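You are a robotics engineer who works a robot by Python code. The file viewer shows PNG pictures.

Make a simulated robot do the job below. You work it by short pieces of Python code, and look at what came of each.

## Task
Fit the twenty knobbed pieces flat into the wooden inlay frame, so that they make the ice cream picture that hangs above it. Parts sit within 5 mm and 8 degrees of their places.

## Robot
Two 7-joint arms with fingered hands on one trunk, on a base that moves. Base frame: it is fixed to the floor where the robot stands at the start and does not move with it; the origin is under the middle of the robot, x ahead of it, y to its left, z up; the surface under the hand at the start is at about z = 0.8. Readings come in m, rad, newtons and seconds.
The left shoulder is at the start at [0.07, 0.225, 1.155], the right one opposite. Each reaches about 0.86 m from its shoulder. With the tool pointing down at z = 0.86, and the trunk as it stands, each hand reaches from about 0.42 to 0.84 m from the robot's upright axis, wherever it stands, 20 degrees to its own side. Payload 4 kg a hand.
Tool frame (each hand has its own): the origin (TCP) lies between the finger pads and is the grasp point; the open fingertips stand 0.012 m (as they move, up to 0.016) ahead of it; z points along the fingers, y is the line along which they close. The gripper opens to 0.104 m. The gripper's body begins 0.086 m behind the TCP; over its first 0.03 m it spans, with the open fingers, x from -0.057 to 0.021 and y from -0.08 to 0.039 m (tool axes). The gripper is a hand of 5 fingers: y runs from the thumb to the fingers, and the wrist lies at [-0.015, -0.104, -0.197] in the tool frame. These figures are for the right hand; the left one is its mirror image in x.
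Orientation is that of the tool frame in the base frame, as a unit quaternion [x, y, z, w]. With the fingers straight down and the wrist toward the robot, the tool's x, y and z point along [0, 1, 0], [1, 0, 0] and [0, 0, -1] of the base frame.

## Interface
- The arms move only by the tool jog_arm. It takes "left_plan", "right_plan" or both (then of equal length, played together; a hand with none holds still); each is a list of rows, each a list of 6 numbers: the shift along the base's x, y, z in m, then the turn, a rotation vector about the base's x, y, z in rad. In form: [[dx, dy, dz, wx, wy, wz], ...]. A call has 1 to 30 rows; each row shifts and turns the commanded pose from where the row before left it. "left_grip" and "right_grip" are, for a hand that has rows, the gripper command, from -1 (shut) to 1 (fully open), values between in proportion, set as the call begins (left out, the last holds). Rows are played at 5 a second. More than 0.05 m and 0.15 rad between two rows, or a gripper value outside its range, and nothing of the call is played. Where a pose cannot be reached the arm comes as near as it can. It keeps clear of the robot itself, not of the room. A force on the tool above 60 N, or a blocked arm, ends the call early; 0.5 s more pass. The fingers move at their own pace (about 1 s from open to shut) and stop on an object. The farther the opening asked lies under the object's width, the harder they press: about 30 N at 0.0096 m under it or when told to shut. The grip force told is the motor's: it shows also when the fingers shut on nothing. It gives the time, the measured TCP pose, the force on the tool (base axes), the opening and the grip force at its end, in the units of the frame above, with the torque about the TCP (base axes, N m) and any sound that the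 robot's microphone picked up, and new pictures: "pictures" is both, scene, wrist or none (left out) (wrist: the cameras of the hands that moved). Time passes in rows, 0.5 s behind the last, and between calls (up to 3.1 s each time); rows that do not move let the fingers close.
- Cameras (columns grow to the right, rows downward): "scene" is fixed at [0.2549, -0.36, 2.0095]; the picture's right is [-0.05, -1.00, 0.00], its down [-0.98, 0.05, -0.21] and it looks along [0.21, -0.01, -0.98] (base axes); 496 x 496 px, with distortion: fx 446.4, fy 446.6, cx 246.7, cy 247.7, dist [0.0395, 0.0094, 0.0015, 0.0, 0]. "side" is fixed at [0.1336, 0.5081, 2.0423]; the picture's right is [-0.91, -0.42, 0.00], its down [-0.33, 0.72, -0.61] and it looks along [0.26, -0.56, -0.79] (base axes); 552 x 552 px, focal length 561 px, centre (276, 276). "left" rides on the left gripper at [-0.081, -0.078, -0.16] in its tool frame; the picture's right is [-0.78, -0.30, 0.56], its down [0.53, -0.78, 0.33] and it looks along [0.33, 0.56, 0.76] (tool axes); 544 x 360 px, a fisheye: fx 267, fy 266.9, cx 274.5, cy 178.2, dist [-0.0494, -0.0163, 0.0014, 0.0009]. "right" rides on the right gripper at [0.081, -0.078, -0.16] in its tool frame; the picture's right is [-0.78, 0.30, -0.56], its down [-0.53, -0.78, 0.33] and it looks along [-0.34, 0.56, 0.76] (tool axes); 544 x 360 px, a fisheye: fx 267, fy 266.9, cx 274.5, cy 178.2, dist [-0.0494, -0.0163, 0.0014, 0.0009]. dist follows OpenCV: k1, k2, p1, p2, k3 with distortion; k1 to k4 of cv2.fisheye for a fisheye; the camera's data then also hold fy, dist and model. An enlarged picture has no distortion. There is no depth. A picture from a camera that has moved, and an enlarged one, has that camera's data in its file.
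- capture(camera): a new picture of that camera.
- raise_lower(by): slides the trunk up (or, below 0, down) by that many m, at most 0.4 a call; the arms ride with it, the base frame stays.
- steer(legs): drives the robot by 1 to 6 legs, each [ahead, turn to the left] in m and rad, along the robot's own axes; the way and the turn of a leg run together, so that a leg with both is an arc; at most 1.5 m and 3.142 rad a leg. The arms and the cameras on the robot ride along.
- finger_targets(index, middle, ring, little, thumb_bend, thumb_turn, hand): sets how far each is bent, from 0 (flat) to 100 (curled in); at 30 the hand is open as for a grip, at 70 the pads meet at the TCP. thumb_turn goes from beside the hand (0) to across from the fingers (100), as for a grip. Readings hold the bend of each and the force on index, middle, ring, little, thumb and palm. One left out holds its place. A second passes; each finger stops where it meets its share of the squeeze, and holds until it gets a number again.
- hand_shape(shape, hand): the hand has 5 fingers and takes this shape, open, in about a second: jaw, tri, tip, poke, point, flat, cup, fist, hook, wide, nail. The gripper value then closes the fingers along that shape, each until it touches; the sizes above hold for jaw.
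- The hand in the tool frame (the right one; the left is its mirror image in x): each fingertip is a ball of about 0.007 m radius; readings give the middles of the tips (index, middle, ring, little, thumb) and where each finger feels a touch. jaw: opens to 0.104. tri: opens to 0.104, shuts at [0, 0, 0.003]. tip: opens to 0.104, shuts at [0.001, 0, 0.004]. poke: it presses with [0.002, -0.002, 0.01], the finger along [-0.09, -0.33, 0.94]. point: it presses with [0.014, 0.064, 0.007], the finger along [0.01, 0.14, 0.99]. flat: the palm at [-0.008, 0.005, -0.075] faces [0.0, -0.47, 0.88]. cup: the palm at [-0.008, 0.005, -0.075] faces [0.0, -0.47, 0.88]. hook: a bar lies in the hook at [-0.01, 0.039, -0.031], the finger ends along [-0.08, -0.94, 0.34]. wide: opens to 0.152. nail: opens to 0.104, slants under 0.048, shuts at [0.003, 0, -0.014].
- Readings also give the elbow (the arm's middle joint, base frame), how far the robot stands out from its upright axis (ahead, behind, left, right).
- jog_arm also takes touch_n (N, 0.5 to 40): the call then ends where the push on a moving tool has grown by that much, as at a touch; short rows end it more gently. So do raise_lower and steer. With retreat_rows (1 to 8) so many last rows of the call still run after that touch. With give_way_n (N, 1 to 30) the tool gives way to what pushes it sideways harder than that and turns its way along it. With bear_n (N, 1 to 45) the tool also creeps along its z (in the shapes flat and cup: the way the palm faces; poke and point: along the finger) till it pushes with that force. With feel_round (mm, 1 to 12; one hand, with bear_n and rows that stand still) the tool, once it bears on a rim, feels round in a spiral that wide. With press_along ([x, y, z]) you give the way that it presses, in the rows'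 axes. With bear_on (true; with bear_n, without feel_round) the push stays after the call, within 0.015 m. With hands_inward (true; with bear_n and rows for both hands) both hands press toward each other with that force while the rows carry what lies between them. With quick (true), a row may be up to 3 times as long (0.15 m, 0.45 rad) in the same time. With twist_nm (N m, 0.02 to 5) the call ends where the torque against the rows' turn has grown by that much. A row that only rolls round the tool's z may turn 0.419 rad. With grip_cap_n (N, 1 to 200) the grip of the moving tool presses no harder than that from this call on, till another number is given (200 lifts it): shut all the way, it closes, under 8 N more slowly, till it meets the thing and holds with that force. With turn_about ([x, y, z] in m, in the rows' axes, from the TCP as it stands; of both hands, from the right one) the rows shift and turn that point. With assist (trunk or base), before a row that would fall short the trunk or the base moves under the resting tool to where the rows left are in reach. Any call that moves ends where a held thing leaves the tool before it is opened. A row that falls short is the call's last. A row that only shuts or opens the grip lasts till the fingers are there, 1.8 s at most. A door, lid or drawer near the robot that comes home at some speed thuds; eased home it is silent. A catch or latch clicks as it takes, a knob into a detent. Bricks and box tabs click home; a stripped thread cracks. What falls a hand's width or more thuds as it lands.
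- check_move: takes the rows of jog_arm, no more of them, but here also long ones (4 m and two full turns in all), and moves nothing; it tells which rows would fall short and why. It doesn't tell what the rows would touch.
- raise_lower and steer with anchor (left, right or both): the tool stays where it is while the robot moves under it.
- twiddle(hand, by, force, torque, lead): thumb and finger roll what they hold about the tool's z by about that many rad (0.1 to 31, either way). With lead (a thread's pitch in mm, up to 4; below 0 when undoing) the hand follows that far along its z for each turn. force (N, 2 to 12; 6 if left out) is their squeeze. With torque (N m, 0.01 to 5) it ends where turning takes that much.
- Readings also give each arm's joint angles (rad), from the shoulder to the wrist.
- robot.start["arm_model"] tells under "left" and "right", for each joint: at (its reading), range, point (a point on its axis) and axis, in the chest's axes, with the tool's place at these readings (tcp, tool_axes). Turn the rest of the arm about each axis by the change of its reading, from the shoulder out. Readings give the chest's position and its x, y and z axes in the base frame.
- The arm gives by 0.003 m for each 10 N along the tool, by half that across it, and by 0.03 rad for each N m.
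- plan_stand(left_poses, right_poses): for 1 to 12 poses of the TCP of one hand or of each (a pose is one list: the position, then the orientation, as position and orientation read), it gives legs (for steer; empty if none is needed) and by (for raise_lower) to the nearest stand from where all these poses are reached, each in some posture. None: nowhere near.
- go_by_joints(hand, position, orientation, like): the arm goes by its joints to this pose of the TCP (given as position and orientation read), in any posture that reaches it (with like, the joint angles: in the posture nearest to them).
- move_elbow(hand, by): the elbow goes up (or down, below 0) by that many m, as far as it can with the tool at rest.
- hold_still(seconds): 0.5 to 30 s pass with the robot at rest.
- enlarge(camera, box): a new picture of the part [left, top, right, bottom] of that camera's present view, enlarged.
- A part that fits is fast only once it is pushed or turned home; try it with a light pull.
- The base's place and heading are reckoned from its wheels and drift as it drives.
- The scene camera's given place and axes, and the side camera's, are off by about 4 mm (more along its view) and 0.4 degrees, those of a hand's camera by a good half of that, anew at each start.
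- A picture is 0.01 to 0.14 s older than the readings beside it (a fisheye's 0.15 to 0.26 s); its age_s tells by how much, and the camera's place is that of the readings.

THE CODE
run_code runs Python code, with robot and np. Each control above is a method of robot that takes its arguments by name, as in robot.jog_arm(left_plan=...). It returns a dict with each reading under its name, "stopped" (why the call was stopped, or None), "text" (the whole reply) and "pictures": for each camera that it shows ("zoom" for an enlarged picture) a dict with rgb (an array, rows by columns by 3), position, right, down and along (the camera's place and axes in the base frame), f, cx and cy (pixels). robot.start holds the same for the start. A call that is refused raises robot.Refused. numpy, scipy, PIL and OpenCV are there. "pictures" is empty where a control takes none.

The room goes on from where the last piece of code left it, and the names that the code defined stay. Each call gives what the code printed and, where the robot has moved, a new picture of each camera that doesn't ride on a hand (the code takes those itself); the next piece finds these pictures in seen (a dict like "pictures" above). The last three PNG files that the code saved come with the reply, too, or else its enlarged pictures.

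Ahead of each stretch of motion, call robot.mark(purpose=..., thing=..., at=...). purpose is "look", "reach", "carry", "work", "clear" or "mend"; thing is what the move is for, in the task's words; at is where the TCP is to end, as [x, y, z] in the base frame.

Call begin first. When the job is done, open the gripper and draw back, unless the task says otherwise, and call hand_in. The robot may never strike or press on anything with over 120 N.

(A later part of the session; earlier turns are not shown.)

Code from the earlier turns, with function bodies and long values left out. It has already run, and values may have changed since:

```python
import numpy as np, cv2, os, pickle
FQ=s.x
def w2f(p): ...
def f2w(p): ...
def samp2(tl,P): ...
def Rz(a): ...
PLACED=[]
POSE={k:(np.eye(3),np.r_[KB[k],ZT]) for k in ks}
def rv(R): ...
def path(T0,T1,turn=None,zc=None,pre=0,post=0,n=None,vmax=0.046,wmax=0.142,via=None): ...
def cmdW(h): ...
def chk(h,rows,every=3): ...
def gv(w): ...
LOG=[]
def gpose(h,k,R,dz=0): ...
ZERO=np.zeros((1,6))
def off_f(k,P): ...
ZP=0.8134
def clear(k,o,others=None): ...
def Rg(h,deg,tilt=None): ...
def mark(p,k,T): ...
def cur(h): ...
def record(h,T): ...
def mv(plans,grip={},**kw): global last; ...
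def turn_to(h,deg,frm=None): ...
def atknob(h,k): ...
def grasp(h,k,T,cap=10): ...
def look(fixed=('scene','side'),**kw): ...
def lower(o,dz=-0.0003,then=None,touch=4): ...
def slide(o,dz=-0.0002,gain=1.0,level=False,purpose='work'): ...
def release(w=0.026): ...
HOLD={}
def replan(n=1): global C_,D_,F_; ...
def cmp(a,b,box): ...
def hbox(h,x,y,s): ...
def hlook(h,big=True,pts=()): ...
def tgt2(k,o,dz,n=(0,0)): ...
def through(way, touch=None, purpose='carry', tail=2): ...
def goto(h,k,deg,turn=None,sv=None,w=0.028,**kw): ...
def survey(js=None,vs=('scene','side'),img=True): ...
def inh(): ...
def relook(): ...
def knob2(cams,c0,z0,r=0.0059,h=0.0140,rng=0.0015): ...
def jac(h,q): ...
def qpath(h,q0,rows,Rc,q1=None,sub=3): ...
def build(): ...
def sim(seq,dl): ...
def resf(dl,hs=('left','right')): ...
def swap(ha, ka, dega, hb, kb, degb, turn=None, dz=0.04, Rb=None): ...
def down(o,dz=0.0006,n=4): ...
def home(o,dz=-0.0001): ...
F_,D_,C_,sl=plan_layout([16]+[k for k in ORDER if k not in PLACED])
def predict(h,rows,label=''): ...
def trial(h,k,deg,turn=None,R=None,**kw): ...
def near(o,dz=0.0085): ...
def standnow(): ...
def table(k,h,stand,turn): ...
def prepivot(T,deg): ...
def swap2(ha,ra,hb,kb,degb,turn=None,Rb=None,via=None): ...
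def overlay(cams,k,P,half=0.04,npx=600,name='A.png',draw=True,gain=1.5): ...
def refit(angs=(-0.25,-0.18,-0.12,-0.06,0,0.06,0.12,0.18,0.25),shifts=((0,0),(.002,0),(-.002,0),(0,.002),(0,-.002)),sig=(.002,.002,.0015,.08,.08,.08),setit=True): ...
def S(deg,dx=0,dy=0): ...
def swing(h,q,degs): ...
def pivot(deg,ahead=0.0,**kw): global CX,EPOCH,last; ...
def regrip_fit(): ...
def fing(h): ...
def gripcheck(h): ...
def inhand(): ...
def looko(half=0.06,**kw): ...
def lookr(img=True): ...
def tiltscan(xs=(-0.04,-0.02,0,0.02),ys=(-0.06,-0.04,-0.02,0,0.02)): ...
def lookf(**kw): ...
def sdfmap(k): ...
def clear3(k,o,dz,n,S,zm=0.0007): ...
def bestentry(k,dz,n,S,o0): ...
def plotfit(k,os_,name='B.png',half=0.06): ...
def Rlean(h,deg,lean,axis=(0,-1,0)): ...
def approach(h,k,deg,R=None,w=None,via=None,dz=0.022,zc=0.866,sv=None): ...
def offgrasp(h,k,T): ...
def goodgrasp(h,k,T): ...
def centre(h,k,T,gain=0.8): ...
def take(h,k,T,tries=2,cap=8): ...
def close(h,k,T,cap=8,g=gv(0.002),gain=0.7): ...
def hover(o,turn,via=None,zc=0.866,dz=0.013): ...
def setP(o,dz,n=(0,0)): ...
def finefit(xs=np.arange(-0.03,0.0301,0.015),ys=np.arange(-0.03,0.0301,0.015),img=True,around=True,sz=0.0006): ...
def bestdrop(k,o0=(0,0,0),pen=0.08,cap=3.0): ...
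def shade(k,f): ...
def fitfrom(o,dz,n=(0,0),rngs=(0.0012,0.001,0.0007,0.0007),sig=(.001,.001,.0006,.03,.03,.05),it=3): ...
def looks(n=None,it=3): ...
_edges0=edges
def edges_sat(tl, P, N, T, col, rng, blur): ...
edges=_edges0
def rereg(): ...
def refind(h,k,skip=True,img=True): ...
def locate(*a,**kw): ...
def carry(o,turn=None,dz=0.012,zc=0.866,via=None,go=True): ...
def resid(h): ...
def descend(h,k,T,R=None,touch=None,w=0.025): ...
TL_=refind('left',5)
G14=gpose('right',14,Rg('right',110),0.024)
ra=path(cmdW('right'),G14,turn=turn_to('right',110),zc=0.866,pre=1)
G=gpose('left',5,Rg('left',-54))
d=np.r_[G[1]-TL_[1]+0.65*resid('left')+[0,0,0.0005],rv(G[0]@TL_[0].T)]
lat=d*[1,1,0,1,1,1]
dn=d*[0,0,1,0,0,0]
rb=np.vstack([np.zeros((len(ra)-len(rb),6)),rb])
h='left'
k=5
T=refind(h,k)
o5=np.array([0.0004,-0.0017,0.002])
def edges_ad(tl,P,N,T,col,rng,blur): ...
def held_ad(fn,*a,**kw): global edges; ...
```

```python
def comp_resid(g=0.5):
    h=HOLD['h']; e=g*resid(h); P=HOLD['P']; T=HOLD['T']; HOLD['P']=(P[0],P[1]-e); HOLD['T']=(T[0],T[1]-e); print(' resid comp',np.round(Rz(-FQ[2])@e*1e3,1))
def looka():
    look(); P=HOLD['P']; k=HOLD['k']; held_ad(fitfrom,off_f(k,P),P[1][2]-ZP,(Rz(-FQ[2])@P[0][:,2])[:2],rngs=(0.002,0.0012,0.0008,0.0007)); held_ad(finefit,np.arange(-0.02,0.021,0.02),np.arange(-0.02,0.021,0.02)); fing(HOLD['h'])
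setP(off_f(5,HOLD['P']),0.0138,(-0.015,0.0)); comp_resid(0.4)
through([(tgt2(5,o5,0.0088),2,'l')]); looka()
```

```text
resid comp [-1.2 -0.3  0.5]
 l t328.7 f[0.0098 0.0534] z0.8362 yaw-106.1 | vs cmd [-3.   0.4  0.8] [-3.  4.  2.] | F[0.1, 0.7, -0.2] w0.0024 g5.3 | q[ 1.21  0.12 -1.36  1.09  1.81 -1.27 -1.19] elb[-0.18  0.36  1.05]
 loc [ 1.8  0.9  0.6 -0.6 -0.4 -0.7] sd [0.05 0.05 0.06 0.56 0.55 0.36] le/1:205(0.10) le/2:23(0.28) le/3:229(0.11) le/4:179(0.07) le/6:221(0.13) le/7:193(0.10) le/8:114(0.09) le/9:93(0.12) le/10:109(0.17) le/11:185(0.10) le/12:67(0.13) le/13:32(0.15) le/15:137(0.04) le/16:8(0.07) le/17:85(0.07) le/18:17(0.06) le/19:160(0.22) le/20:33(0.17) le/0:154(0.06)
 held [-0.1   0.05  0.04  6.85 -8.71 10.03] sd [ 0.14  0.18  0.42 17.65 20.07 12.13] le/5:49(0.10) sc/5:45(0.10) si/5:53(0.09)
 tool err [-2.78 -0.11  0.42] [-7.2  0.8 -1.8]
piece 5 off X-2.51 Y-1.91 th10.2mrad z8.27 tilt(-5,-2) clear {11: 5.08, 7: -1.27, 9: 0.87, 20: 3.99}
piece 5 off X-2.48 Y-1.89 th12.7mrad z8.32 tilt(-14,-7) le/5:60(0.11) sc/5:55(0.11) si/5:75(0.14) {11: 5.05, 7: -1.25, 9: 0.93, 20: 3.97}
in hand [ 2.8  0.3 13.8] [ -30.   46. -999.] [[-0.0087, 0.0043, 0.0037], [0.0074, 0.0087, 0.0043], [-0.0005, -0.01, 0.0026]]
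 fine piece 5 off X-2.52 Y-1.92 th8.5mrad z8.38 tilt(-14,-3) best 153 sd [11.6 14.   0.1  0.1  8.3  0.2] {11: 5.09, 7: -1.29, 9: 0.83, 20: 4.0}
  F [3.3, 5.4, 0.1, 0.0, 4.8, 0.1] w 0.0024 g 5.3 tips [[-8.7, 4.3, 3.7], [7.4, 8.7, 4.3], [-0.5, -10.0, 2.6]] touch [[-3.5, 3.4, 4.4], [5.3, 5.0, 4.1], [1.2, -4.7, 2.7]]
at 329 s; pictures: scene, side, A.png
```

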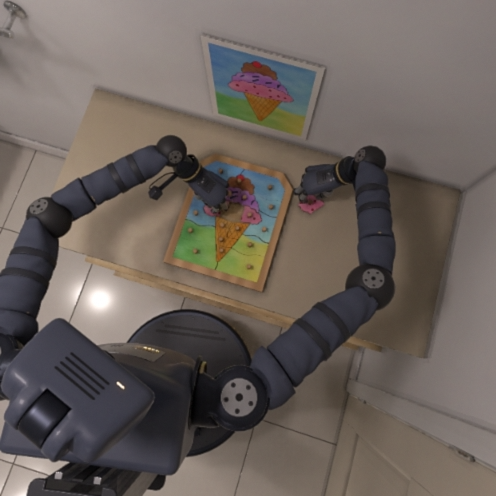

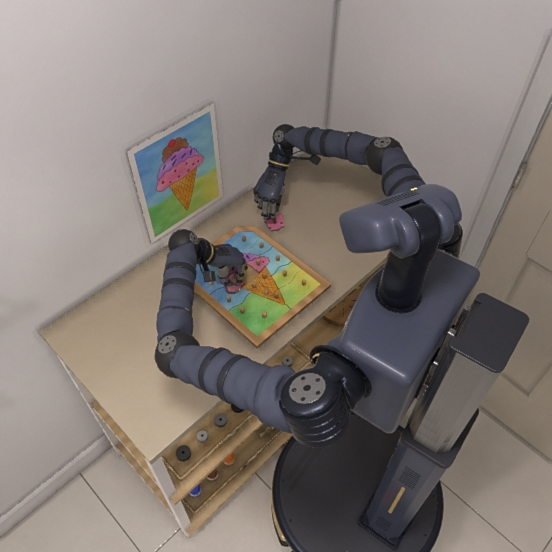

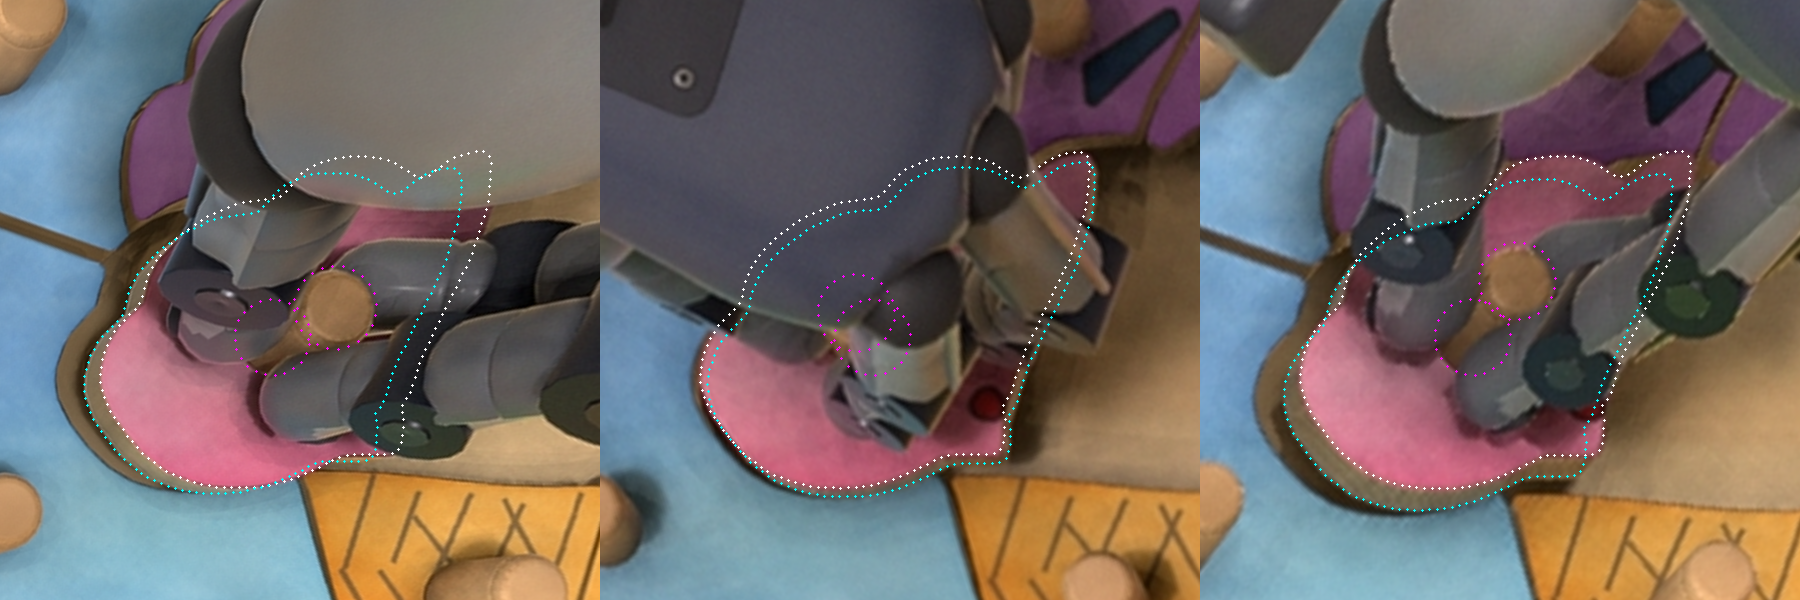

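```python
setP(off_f(5,HOLD['P']),0.0092,(-0.008,0.0))
through([(tgt2(5,o5,0.0078),2,'l')]); looka()
```

```text
l t329.6 f[0.0143 0.0536] z0.8341 yaw-106.7 | vs cmd [-0.9 -0.2 -0.1] [ 4.  3. -2.] | F[-0.7, 1.1, 0.6] w0.0024 g5.6 | q[ 1.22  0.1  -1.35  1.04  1.82 -1.29 -1.22] elb[-0.17  0.35  1.05]
 loc [ 1.5 -0.1 -0.1  0.3  2.1  0.3] sd [0.05 0.05 0.07 0.54 0.56 0.35] le/1:203(0.11) le/2:25(0.22) le/3:228(0.11) le/4:179(0.07) le/6:220(0.13) le/7:204(0.09) le/8:115(0.09) le/9:110(0.13) le/10:110(0.16) le/11:166(0.11) le/12:65(0.15) le/13:19(0.23) le/14:24(0.09) le/15:142(0.04) le/17:86(0.07) le/18:16(0.14) le/19:163(0.22) le/20:15(0.06) le/0:162(0.07)
 held [ 0.07 -0.09 -0.02  2.81 -7.32  4.44] sd [ 0.15  0.17  0.39 15.87 18.59 11.81] le/5:55(0.10) sc/5:51(0.10) si/5:61(0.12)
 tool err [ 1.24  0.69 -1.  ] [ 7.2  3.8 -2.1]
piece 5 off X1.68 Y-0.98 th4.3mrad z5.76 tilt(-2,-12) clear {11: 1.54, 7: -0.02, 9: 4.96, 20: 0.87}
piece 5 off X1.74 Y-1.01 th2.6mrad z5.69 tilt(-10,-15) le/5:65(0.10) sc/5:54(0.13) si/5:78(0.15) {11: 1.51, 7: -0.05, 9: 4.99, 20: 0.81}
in hand [ 3.   0.4 14. ] [ -37.   50. -998.] [[-0.0087, 0.0043, 0.0037], [0.0074, 0.0087, 0.0043], [-0.0005, -0.01, 0.0026]]
 fine piece 5 off X1.68 Y-1.05 th-0.4mrad z5.74 tilt(-5,-10) best 153 sd [13.7 14.2  0.1  0.1  7.4  0.2] {11: 1.58, 7: -0.02, 9: 4.88, 20: 0.86}
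  F [3.4, 5.4, 0.0, 0.0, 4.8, 0.1] w 0.0024 g 5.6 tips [[-8.7, 4.3, 3.7], [7.4, 8.7, 4.3], [-0.5, -10.0, 2.6]] touch [[-4.0, 3.2, 3.4], [5.9, 5.7, 4.2], [0.6, -5.7, 2.8]]
at 330 s; pictures: scene, side, A.png
```

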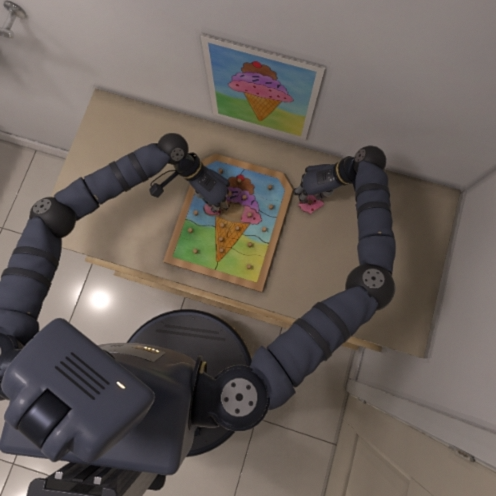

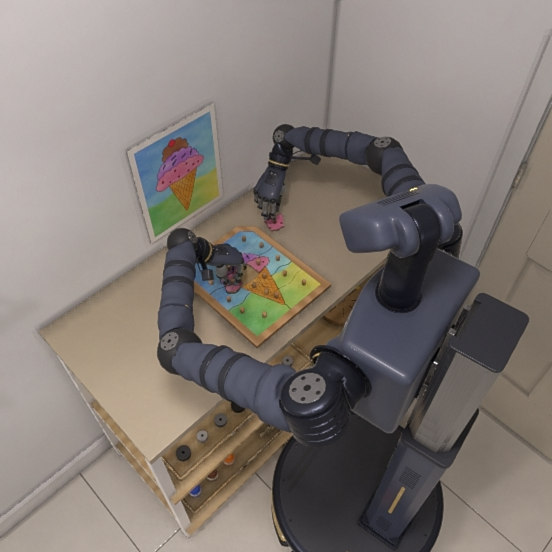

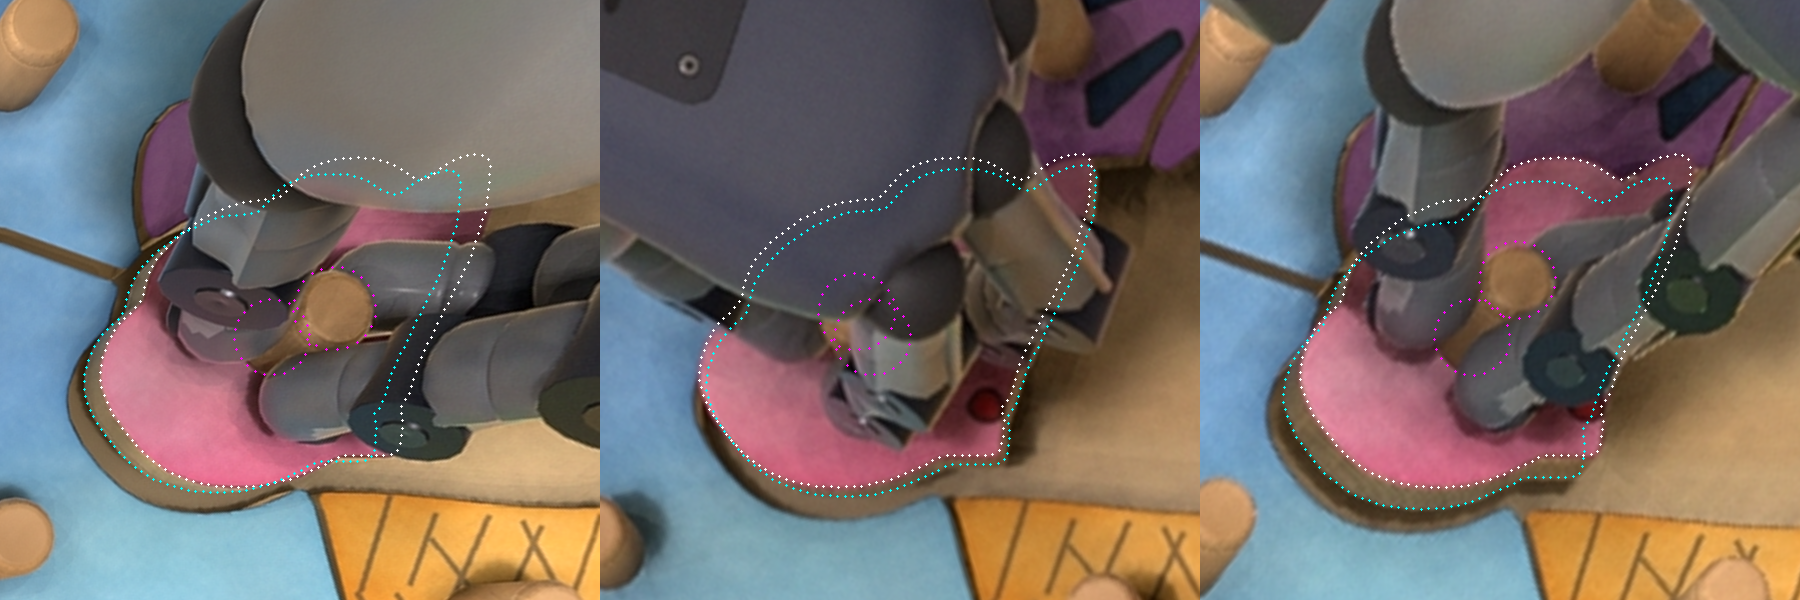

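```python
import inspect
looka()
print(off_f(5,HOLD['P']), HOLD['P'][1][2]-ZP)
print(o5, clear(5,o5))
print(LOG[-1]['text'][:1500])
```

```text
loc [ 1.5 -0.1 -0.1  0.3  2.1  0.3] sd [0.05 0.05 0.07 0.54 0.56 0.35] le/1:205(0.11) le/2:24(0.23) le/3:229(0.11) le/4:179(0.07) le/6:221(0.13) le/7:207(0.09) le/8:116(0.09) le/9:109(0.13) le/10:110(0.16) le/11:166(0.11) le/12:65(0.15) le/13:20(0.24) le/14:23(0.07) le/15:142(0.04) le/17:86(0.08) le/18:16(0.14) le/19:165(0.22) le/20:15(0.06) le/0:158(0.08)
 held [ 0.07  0.04 -0.01  3.39 -5.18  5.1 ] sd [ 0.14  0.17  0.37 14.82 17.97 12.05] le/5:55(0.08) sc/5:52(0.12) si/5:63(0.14)
piece 5 off X1.73 Y-0.98 th4.7mrad z5.73 tilt(-9,-15) clear {11: 1.51, 7: -0.04, 9: 5.02, 20: 0.83}
piece 5 off X1.76 Y-1.01 th2.9mrad z5.63 tilt(-12,-18) le/5:64(0.08) sc/5:50(0.13) si/5:75(0.19) {11: 1.5, 7: -0.06, 9: 5.02, 20: 0.79}
in hand [ 3.   0.4 14. ] [ -38.   53. -998.] [[-0.0087, 0.0043, 0.0037], [0.0074, 0.0087, 0.0043], [-0.0005, -0.01, 0.0026]]
 fine piece 5 off X1.69 Y-1.05 th-0.6mrad z5.71 tilt(-7,-11) best 151 sd [14.3 14.6  0.1  0.1  8.   0.2] {11: 1.57, 7: -0.03, 9: 4.89, 20: 0.85}
  F [3.4, 5.4, 0.0, 0.0, 4.8, 0.1] w 0.0024 g 5.6 tips [[-8.7, 4.3, 3.7], [7.4, 8.7, 4.3], [-0.5, -10.0, 2.6]] touch [[-4.0, 3.2, 3.4], [5.9, 5.7, 4.2], [0.6, -5.7, 2.8]]
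[ 0.00169109 -0.00105396 -0.00062269] 0.006712505614353437
[ 0.0004 -0.0017  0.002 ] {11: 2.92, 7: 1.36, 9: 3.65, 20: 1.61}
time: 329.6
left_position: [0.6345, -0.274, 0.8342]
left_orientation: [0.949, -0.315, -0.019, 0.01]
left_force: [-0.7, 1.1, 0.6]
left_mean force: [0.24, -0.02, -0.28]
left_wrist_torque: [0.0, 0.01, -0.03]
left_gripper_width: 0.0024
left_grasp_force: 5.6
left_shape: tri
left_bend: [70.0, 69.0, 100.0, 100.0, 68.0, 100.0]
left_finger forces: [3.4, 5.4, 0.0, 0.0, 4.8, 0.1]
left_fingertips: [[-0.0087, 0.0043, 0.0037], [0.0074, 0.0087, 0.0043], [0.0247, -0.0045, -0.0651], [0.0374, -0.0064, -0.0718], [-0.0005, -0.01, 0.0026]]
left_touch: [[-0.004, 0.0032, 0.0034], [0.0059, 0.0057, 0.0042], -, -, [0.0006, -0.0057, 0.0028]]
left_joint angles: [1.215, 0.101, -1.354, 1.038, 1.819, -1.293, -1.216]
left_elbow: [0.5597, 0.0713, 1.0462]
right_position: [0.6409, -0.5441, 0.8427]
right_orientation: [0.0, 1.0, 0.005, 0.003]
right_force: [-0.1, 0.3, -0.6]
right_mean force: [-0.32, -0.24, -0.27]
right_wrist_torque: [-0.01, 0.02, -0.01]
right_gripper_width: 0.019
right_grasp_force: 0.0
right_shape: tri
right_bend: [62.0, 62.0, 95.0, 96.0, 62.0, 100.0]
right_finger forces: [0.0, 0.0, 0.1, 0.0, 0.0, 0.1]
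right_fingertips: [[0.0089, 0.0169, 0.0044], [-0.0098, 0.0162, 0.0038], [-0.0252, -0.0073, -0.0552], [-0.0359, -0.0076, -0.0619], [-0.0002, -0.0174, 0.0031]]
right_joint angles: [1.431, 0.819, -1.731, 0.897, 2.321, -1.422, -1.822]
right_elbow: [0.3587, -0.599, 1.1207]
left joints allow a turn about the tool's z of: [0.698, -3.491]
trunk travel left (down, up): [-0.65, 0.29]
robot x, y, heading: [0.
at 330 s; pictures: A.png
```

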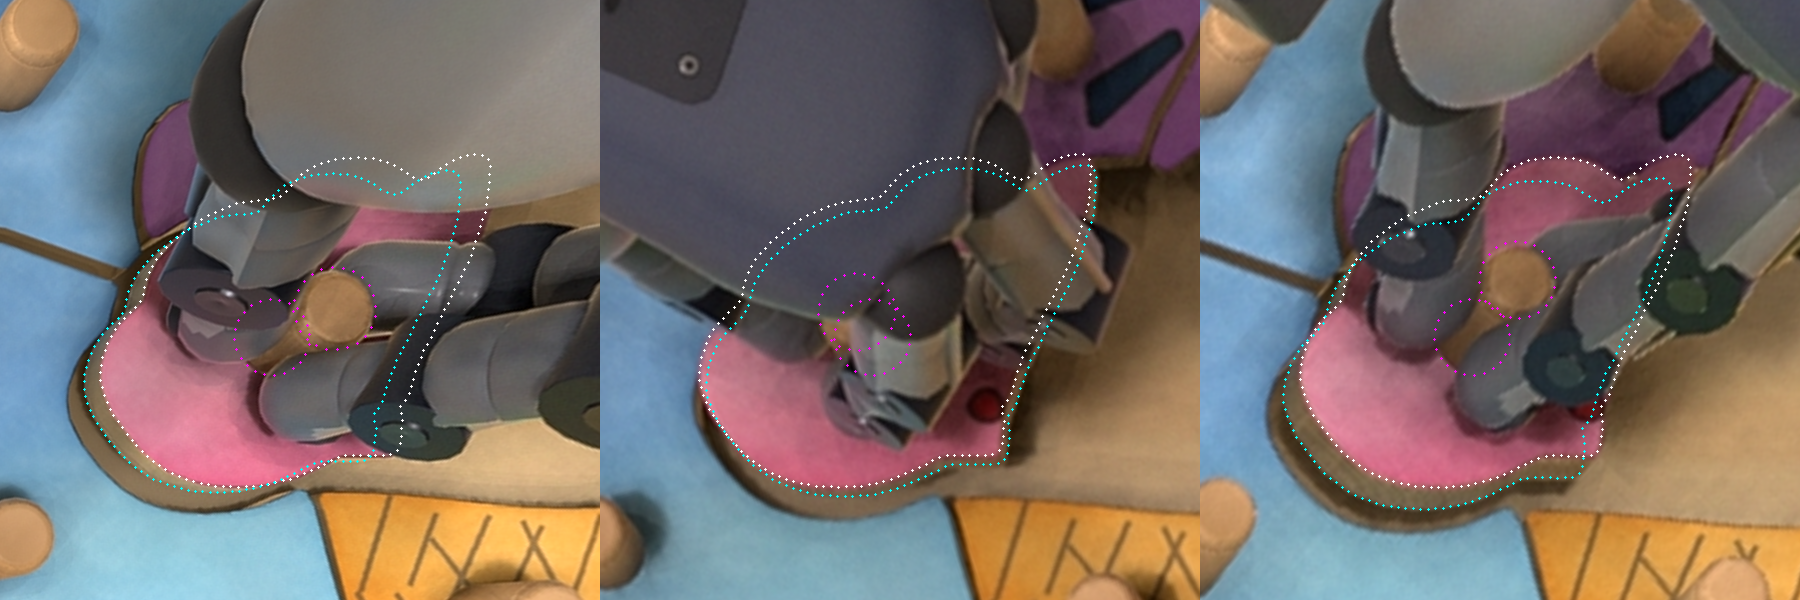

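```python
setP(off_f(5,HOLD['P']),0.0067)
through([(tgt2(5,(0.0001,-0.0017,0.002),0.0009),3,'v')],touch=4)
looka()
```

```text
l t331.0 f[0.0133 0.0539] z0.8275 yaw-106.7 | vs cmd [ 0.3  0.5 -0.9] [ 5.  2. -4.] | F[-0.6, -0.4, -0.4] w0.0026 g5.4 | q[ 1.2   0.1  -1.36  1.04  1.81 -1.28 -1.22] elb[-0.18  0.35  1.04]
 loc [ 0.6  0.7  0.5  0.1  1.9 -1.4] sd [0.04 0.05 0.07 0.53 0.6  0.36] le/1:205(0.10) le/2:19(0.24) le/3:226(0.11) le/4:145(0.06) le/6:220(0.12) le/7:211(0.08) le/8:112(0.10) le/9:107(0.14) le/10:107(0.14) le/11:162(0.10) le/12:65(0.15) le/13:22(0.15) le/14:41(0.11) le/15:135(0.04) le/17:87(0.07) le/19:154(0.21) le/20:16(0.25) le/0:156(0.08)
 held [  0.14   0.05   0.12  16.81  -1.83 -19.03] sd [ 0.13  0.17  0.35 14.7  14.89 11.29] le/5:58(0.07) sc/5:47(0.08) si/5:71(0.06)
 tool err [-0.85  0.35 -0.13] [-0.4 -0.8 -2.7]
piece 5 off X-0.62 Y-1.27 th-19.8mrad z-0.10 tilt(3,-16) clear {11: 3.27, 7: 0.81, 9: 2.29, 20: 2.77}
piece 5 off X-0.70 Y-1.42 th-37.3mrad z0.07 tilt(-2,-5) le/5:64(0.09) sc/5:56(0.09) si/5:94(0.08) {11: 3.42, 7: 0.75, 9: 1.93, 20: 2.84}
in hand [ 3.   0.5 13.7] [ -31.   38. -999.] [[-0.008, 0.0044, 0.004], [0.0074, 0.0087, 0.0043], [0.001, -0.0108, 0.0032]]
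 fine piece 5 off X-0.73 Y-1.39 th-35.4mrad z0.09 tilt(2,-6) best 180 sd [11.2 12.1  0.1  0.1  6.2  0.2] {11: 3.42, 7: 0.73, 9: 1.93, 20: 2.87}
  F [3.4, 5.8, 0.1, 0.0, 4.8, 0.1] w 0.0026 g 5.4 tips [[-8.0, 4.4, 4.0], [7.4, 8.7, 4.3], [1.0, -10.8, 3.2]] touch [[-3.8, 2.7, 4.0], [6.4, 5.7, 4.3], [0.6, -5.3, 2.9]]
at 331 s; pictures: scene, side, A.png
```

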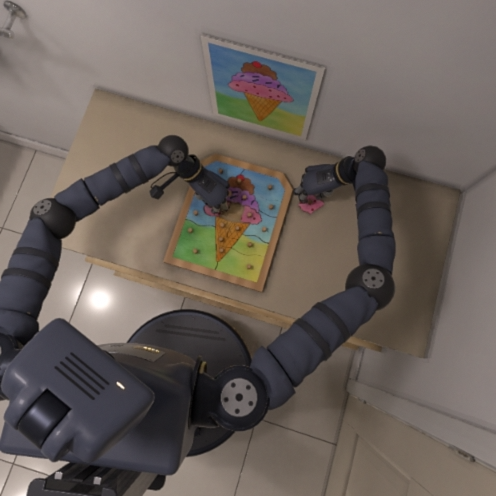

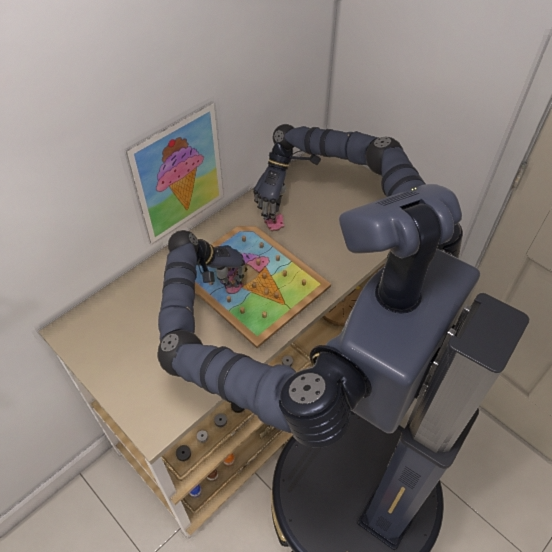

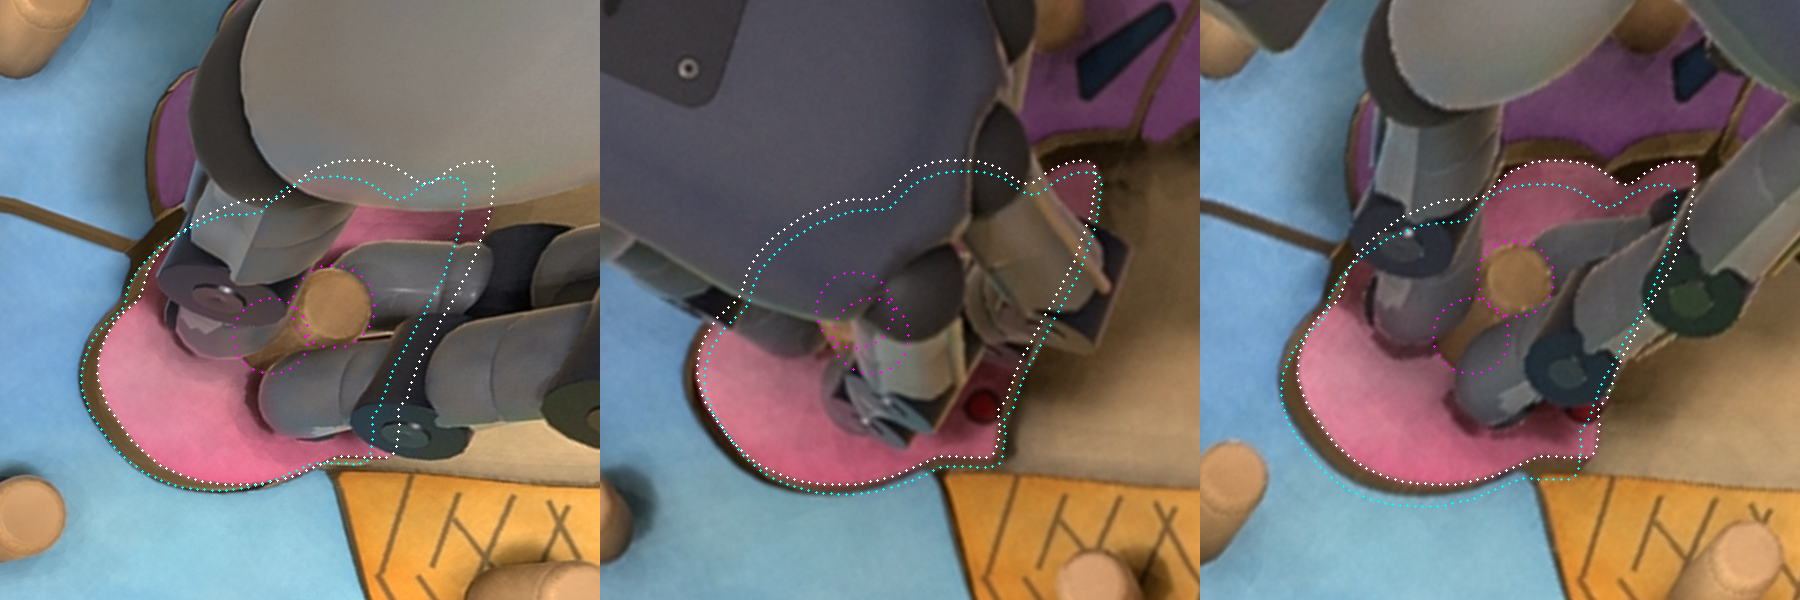

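```python
setP(off_f(5,HOLD['P']),0.0011)
through([(tgt2(5,(-0.0003,0.0008,0),0.0006),2,'l')],purpose='work',grip_cap_n=2.5)
looka()
```

```text
l t331.8 f[0.0139 0.0552] z0.8280 yaw-104.4 | vs cmd [ 0.1 -0.5  0.3] [4. 2. 1.] | F[0.2, -0.1, 0.2] w0.0023 g3.2 | q[ 1.2   0.12 -1.36  1.07  1.8  -1.26 -1.18] elb[-0.18  0.36  1.04]
 loc [ 1.1 -0.2 -0.5  0.4 -0.5 -0.6] sd [0.05 0.05 0.07 0.51 0.61 0.36] le/1:205(0.10) le/2:13(0.38) le/3:225(0.10) le/4:144(0.08) le/6:228(0.13) le/7:183(0.11) le/8:114(0.10) le/9:101(0.13) le/10:106(0.15) le/11:151(0.09) le/12:61(0.13) le/13:15(0.28) le/14:43(0.10) le/15:149(0.04) le/17:86(0.07) le/19:153(0.23) le/20:11(0.03) le/0:153(0.07)
 held [ -0.15   0.23  -0.07  -4.25   6.86 -18.87] sd [ 0.13  0.16  0.42 16.6  19.64 10.4 ] le/5:54(0.05) sc/5:50(0.07) si/5:56(0.07)
 tool err [ 0.64 -0.64  0.01] [ 0.1 -0.7  4.5]
piece 5 off X0.13 Y0.34 th-14.4mrad z-0.45 tilt(4,6) clear {11: 1.62, 7: -0.14, 9: 3.11, 20: 2.05}
piece 5 off X0.01 Y0.21 th-25.6mrad z-0.64 tilt(25,15) le/5:54(0.08) sc/5:61(0.06) si/5:86(0.07) {11: 1.77, 7: -0.12, 9: 2.8, 20: 2.44}
in hand [ 2.6  0.6 13.9] [   -9.    11. -1000.] [[-0.0096, 0.0057, 0.004], [0.0074, 0.0087, 0.0043], [0.001, -0.0108, 0.0032]]
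 fine piece 5 off X0.01 Y0.22 th-23.9mrad z-0.70 tilt(28,13) best 178 sd [11.6 12.1  0.1  0.1  5.6  0.2] {11: 1.76, 7: -0.11, 9: 2.83, 20: 2.39}
  F [2.1, 4.1, 0.1, 0.0, 2.7, 0.0] w 0.0023 g 3.2 tips [[-9.6, 5.7, 4.0], [7.4, 8.7, 4.3], [1.0, -10.8, 3.2]] touch [[-4.3, 3.1, 3.6], [4.9, 5.3, 3.6], [0.9, -4.8, 2.7]]
at 332 s; pictures: scene, side, A.png
```

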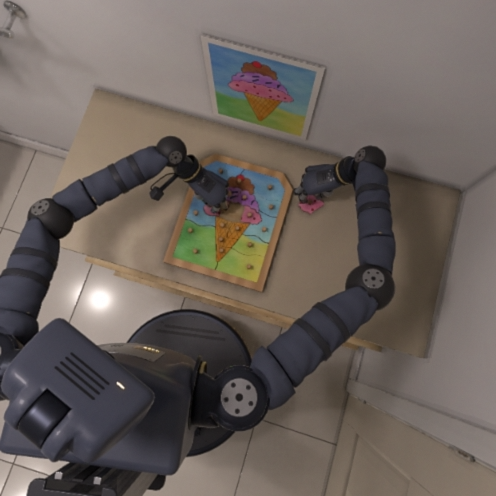

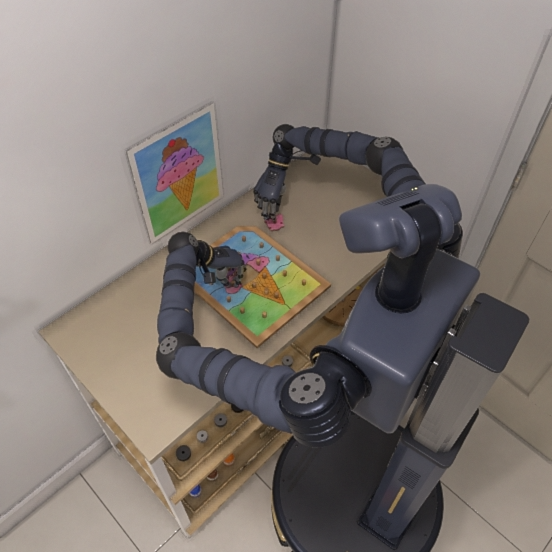

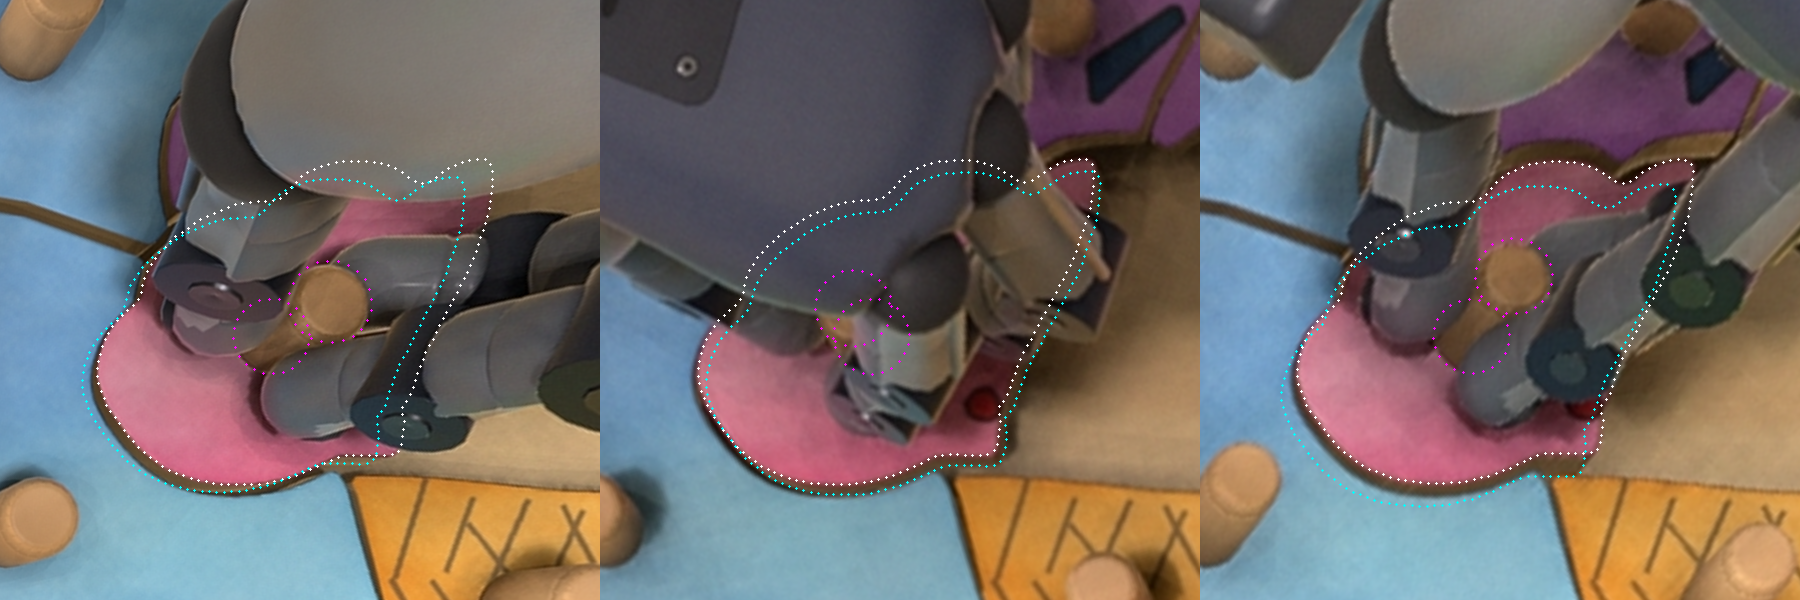

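```python
release(0.018)
replan(1); o14=bestdrop(14)
```

```text
14 final [-0.8 -0.3 -3.8] drop [-0.8 -0.3 -3.8] clear 1.03
 clearances {14: 1.0} slack 0.00
 best drop [-0.8 -0.2 -8.3] {9: 2.83, 8: 2.45, 13: 2.49, 12: 1.05, 20: 3.77, 5: 1.05}
at 333 s; pictures: scene, side
```

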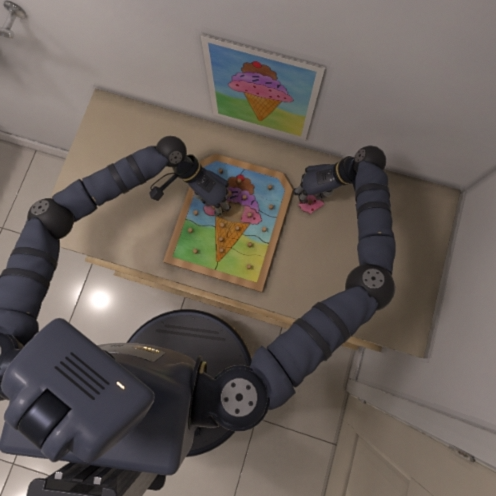

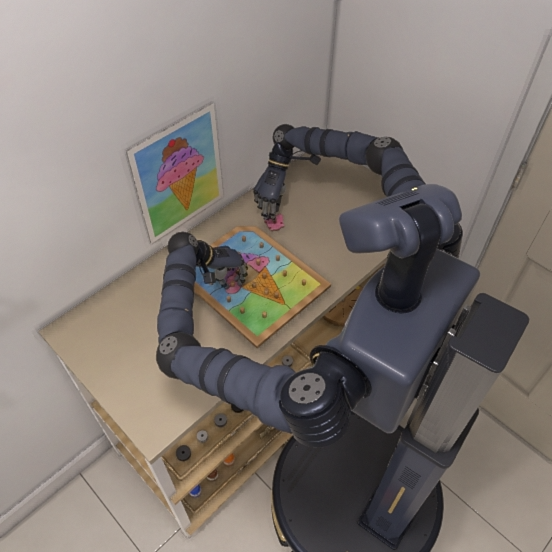

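```python
print(LOG[-1]['text'][:900]); print(PLACED, HOLD.get('k'))
fing('left')
T=refind('left',5,skip=True)
print(off_f(5,POSE[5]), POSE[5][1][2]-ZP)
```

```text
time: 333.1
left_position: [0.6349, -0.2722, 0.8281]
left_orientation: [0.955, -0.296, -0.019, 0.009]
left_force: [-0.4, 0.1, 0.7]
left_mean force: [-0.3, 0.01, -0.23]
left_wrist_torque: [0.0, -0.01, -0.01]
left_gripper_width: 0.0178
left_grasp_force: 0.0
left_shape: tri
left_bend: [62.0, 63.0, 96.0, 98.0, 63.0, 100.0]
left_finger forces: [0.0, 0.0, 0.0, 0.0, 0.0, 0.0]
left_fingertips: [[-0.0085, 0.0159, 0.0041], [0.0091, 0.0157, 0.0045], [0.0251, -0.0063, -0.0563], [0.0365, -0.0066, -0.0645], [0.0001, -0.0177, 0.0032]]
left_joint angles: [1.199, 0.119, -1.356, 1.068, 1.799, -1.26, -1.178]
left_elbow: [0.5578, 0.0766, 1.04]
right_position: [0.6409, -0.5441, 0.8427]
right_orientation: [0.0, 1.0, 0.005, 0.003]
right_force: [0.2, 0.3, 0.6]
right_mean force: [0.25, -0.14, 0.0]
right_wrist_torque: [-0.05, 0.01, 0.02]
right_gripper_width: 0.019
right_grasp_force: 0.1
right_shape: tri
right_ben
[18, 16, 19, 4, 6, 3, 11, 15, 1, 7, 17, 2, 10, 9, 8, 13, 12, 20, 5] 5
  F [0.0, 0.0, 0.0, 0.0, 0.0, 0.0] w 0.0178 g 0.0 tips [[-8.5, 15.9, 4.1], [9.1, 15.7, 4.5], [0.1, -17.7, 3.2]] touch [None, None, None]
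 loc [ 0.5 -0.4 -0.5  0.3 -0.6  0.1] sd [0.05 0.05 0.07 0.5  0.61 0.36] le/1:203(0.09) le/2:14(0.36) le/3:226(0.11) le/4:145(0.08) le/6:222(0.12) le/7:209(0.12) le/8:114(0.10) le/9:100(0.13) le/10:106(0.16) le/11:124(0.08) le/12:61(0.14) le/13:27(0.20) le/14:48(0.08) le/15:148(0.04) le/17:87(0.08) le/19:150(0.22) le/0:145(0.07)
 knob chg [0.7 0.3]
 moved [0.8 0.2 0. ] [ 0. -0. 20.] le/5:43(0.09)
 knob in tool [ 3.1 -0.  14.2]
[ 0.00064894  0.00069388 -0.00402815] 0.0
at 333 s; pictures: C.png
```

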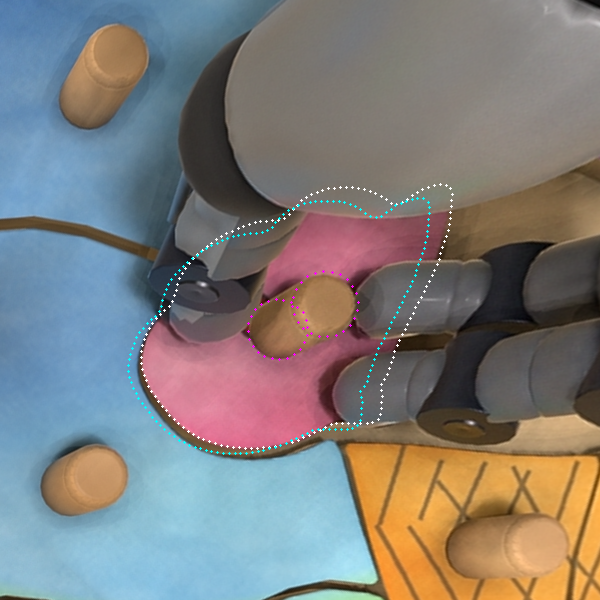

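```python
TR=refind('right',14)
G=gpose('right',14,TR[0])
print(np.round((G[1]-TR[1])*1e3,1), np.round(rv(G[0]@TR[0].T)*1e3,1), resid('right'))
T0=cmdW('left')
print(T0[1], w2f(T0[1][:2]) if True else None)
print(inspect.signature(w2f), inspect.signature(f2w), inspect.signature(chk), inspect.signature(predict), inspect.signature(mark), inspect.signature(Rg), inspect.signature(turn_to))
```

```text
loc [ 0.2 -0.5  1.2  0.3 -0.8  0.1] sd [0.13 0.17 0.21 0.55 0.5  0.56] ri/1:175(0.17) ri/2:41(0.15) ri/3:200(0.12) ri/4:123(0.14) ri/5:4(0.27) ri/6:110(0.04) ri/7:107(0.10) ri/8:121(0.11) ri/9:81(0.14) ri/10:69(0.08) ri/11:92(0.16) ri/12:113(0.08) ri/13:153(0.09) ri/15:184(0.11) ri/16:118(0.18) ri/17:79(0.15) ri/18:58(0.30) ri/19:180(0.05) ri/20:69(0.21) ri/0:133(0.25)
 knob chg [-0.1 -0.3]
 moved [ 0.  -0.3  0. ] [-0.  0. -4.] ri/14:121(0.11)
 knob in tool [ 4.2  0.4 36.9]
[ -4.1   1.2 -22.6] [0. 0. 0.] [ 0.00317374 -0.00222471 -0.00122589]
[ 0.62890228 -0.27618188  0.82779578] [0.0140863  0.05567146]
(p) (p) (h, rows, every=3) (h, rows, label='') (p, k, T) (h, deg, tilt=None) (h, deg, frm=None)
at 333 s; pictures: C.png
```

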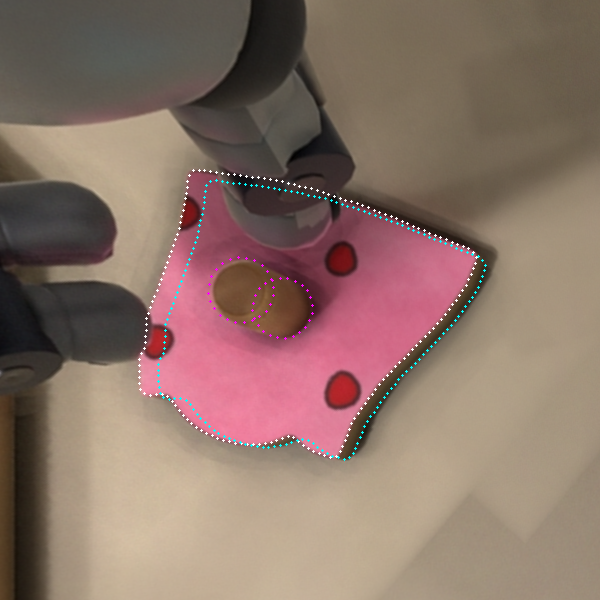

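```python
T0=cmdW('left')
T1=(Rg('left',-80), np.r_[f2w(np.array([-0.01,0.27])),0.92])
rowsL=path(T0,T1,turn=turn_to('left',-80),zc=0.90,pre=1)
print(np.round(rowsL,3))
print(chk('left',rowsL))
predict('left',rowsL,'out')
```

```text
[[ 0.     0.     0.032  0.     0.     0.   ]
 [ 0.003  0.012  0.039  0.    -0.002  0.025]
 [ 0.008  0.032  0.002  0.    -0.005  0.066]
 [ 0.01   0.04   0.004  0.001 -0.007  0.082]
 [ 0.01   0.04   0.005  0.001 -0.007  0.082]
 [ 0.01   0.04   0.005  0.002 -0.006  0.082]
 [ 0.008  0.032  0.004  0.002 -0.005  0.066]
 [ 0.003  0.012  0.001  0.001 -0.002  0.025]]
every row is in reach
  out joint margins [1.67 0.52 1.21 0.92 1.03 0.69 1.82] elbow zmin 1.04 Ymin 0.36 walls [0.161 0.595] q6 min 1.23
at 333 s; pictures: scene, side
```

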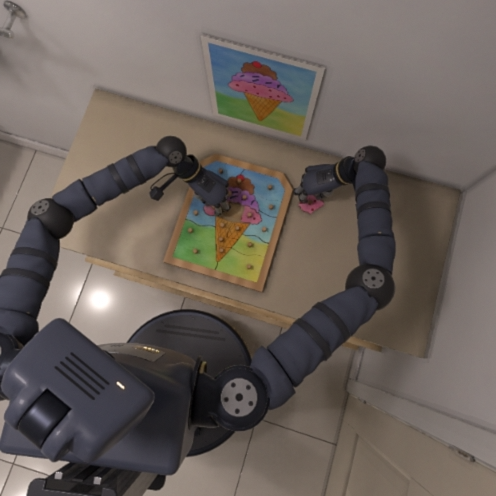

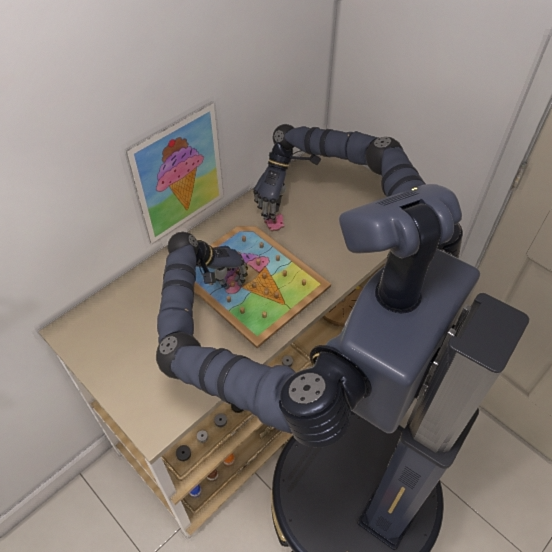

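```python
G=gpose('right',14,TR[0]); d=np.r_[G[1]-TR[1]+0.65*resid('right'),rv(G[0]@TR[0].T)]; lat=d*[1,1,0,1,1,1]; dn=d*[0,0,1,0,0,0]
print(np.round(d*1e3,1))
rowsR=np.array([lat*0.7+dn*0.25,lat*0.3+dn*0.45,dn*0.3])
n=len(rowsL)
rR=np.vstack([np.zeros((n-3,6)),rowsR,ZERO,ZERO]); rL=np.vstack([rowsL,ZERO,ZERO])
robot.mark(purpose='clear',thing='pink left piece',at=[float(x) for x in T1[1]])
mv({'left':rL[:n-3]})
mark('reach',14,G)
mv({'left':rL[n-3:],'right':rR[n-3:]},{'right':gv(0.024)}) if False else None
```

```text
[ -2.   -0.3 -23.4   0.    0.    0. ]
 l t334.6 f[-0.0007  0.1848] z0.9102 yaw-90.0 | vs cmd [0.1 1.6 0.2] [-9. -5. -2.] | F[0.0, 1.2, 0.1] w0.0178 g0.1 | q[ 1.3   0.55 -1.3   1.49  1.84 -1.23 -0.9 ] elb[-0.23  0.48  1.08]
at 335 s; pictures: scene, side
```

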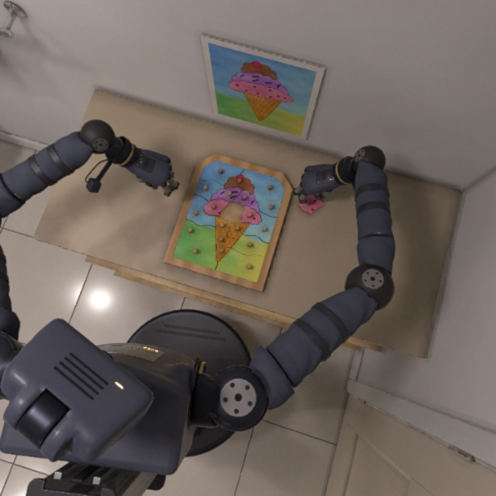

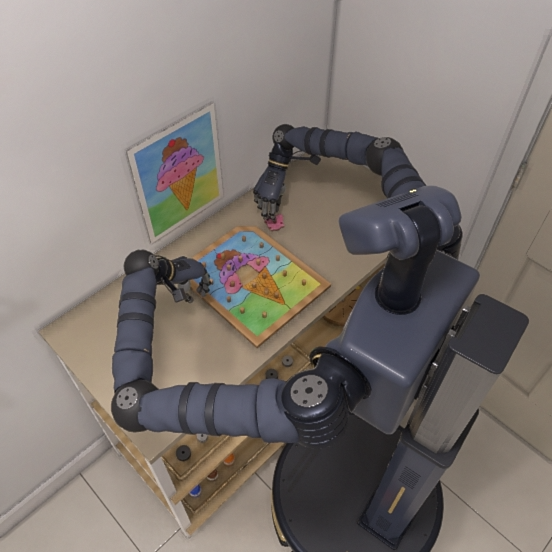

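```python
survey()
replan(1); o14=bestdrop(14)
TR=refind('right',14,img=False)
```

```text
frame chg [ 0.   -0.   -0.09] sc/0:402(0.08) si/0:477(0.04)
  piece 5 off X0.64 Y0.60 th18.7mrad z-1.06 tilt(-0,2) chg [ 0.  -0.1 22.6] sd [0.05 0.05 0.17 4.45] 
  offs {18: [0.5, -0.5, -4.1], 16: [1.2, -0.7, -4.2], 19: [-0.3, 0.5, -2.7], 4: [0.7, 0.2, 0.1], 6: [-1.4, 0.4, -0.1], 3: [-0.4, -0.8, -5.5], 11: [1.0, 0.6, 6.7], 15: [0.5, -0.7, 1.7], 1: [-0.8, -0.6, -4.8], 7: [-0.6, 0.3, -3.8], 17: [-1.2, -0.2, -27.1], 2: [1.6, -0.6, -21.1], 10: [-1.9, 0.9, -17.8], 9: [-2.8, 0.1, -25.8], 8: [-2.4, 0.1, 0.7], 13: [1.6, -0.7, 2.5], 12: [0.6, -0.5, -16.0], 20: [2.0, -0.2, -0.0], 5: [0.6, 0.6, 18.7]}
 14 final [-0.   0.   0.5] drop [-0.   0.   0.5] clear 1.32
 clearances {14: 1.3} slack 0.00
 best drop [-0.2  0.   0.2] {9: 3.24, 8: 3.22, 13: 1.76, 12: 1.3, 20: 3.32, 5: 1.31}
 loc [-0.3  0.5 -0.6  1.4 -0.8 -2.5] sd [0.13 0.14 0.19 0.53 0.45 0.52] ri/1:172(0.16) ri/2:76(0.19) ri/3:197(0.13) ri/4:141(0.14) ri/5:129(0.09) ri/6:110(0.06) ri/7:165(0.11) ri/8:112(0.13) ri/9:79(0.11) ri/10:72(0.07) ri/11:98(0.19) ri/12:119(0.08) ri/13:155(0.09) ri/15:184(0.11) ri/16:125(0.19) ri/17:82(0.16) ri/18:53(0.31) ri/19:181(0.06) ri/20:126(0.07) ri/0:122(0.27)
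 knob chg [-0.1 -0.1]
 moved [ 0.  -0.1  0. ] [-0.  0.  0.] ri/14:128(0.10)
 knob in tool [ 4.  -0.1 37.2]
at 335 s; pictures: B.png
```

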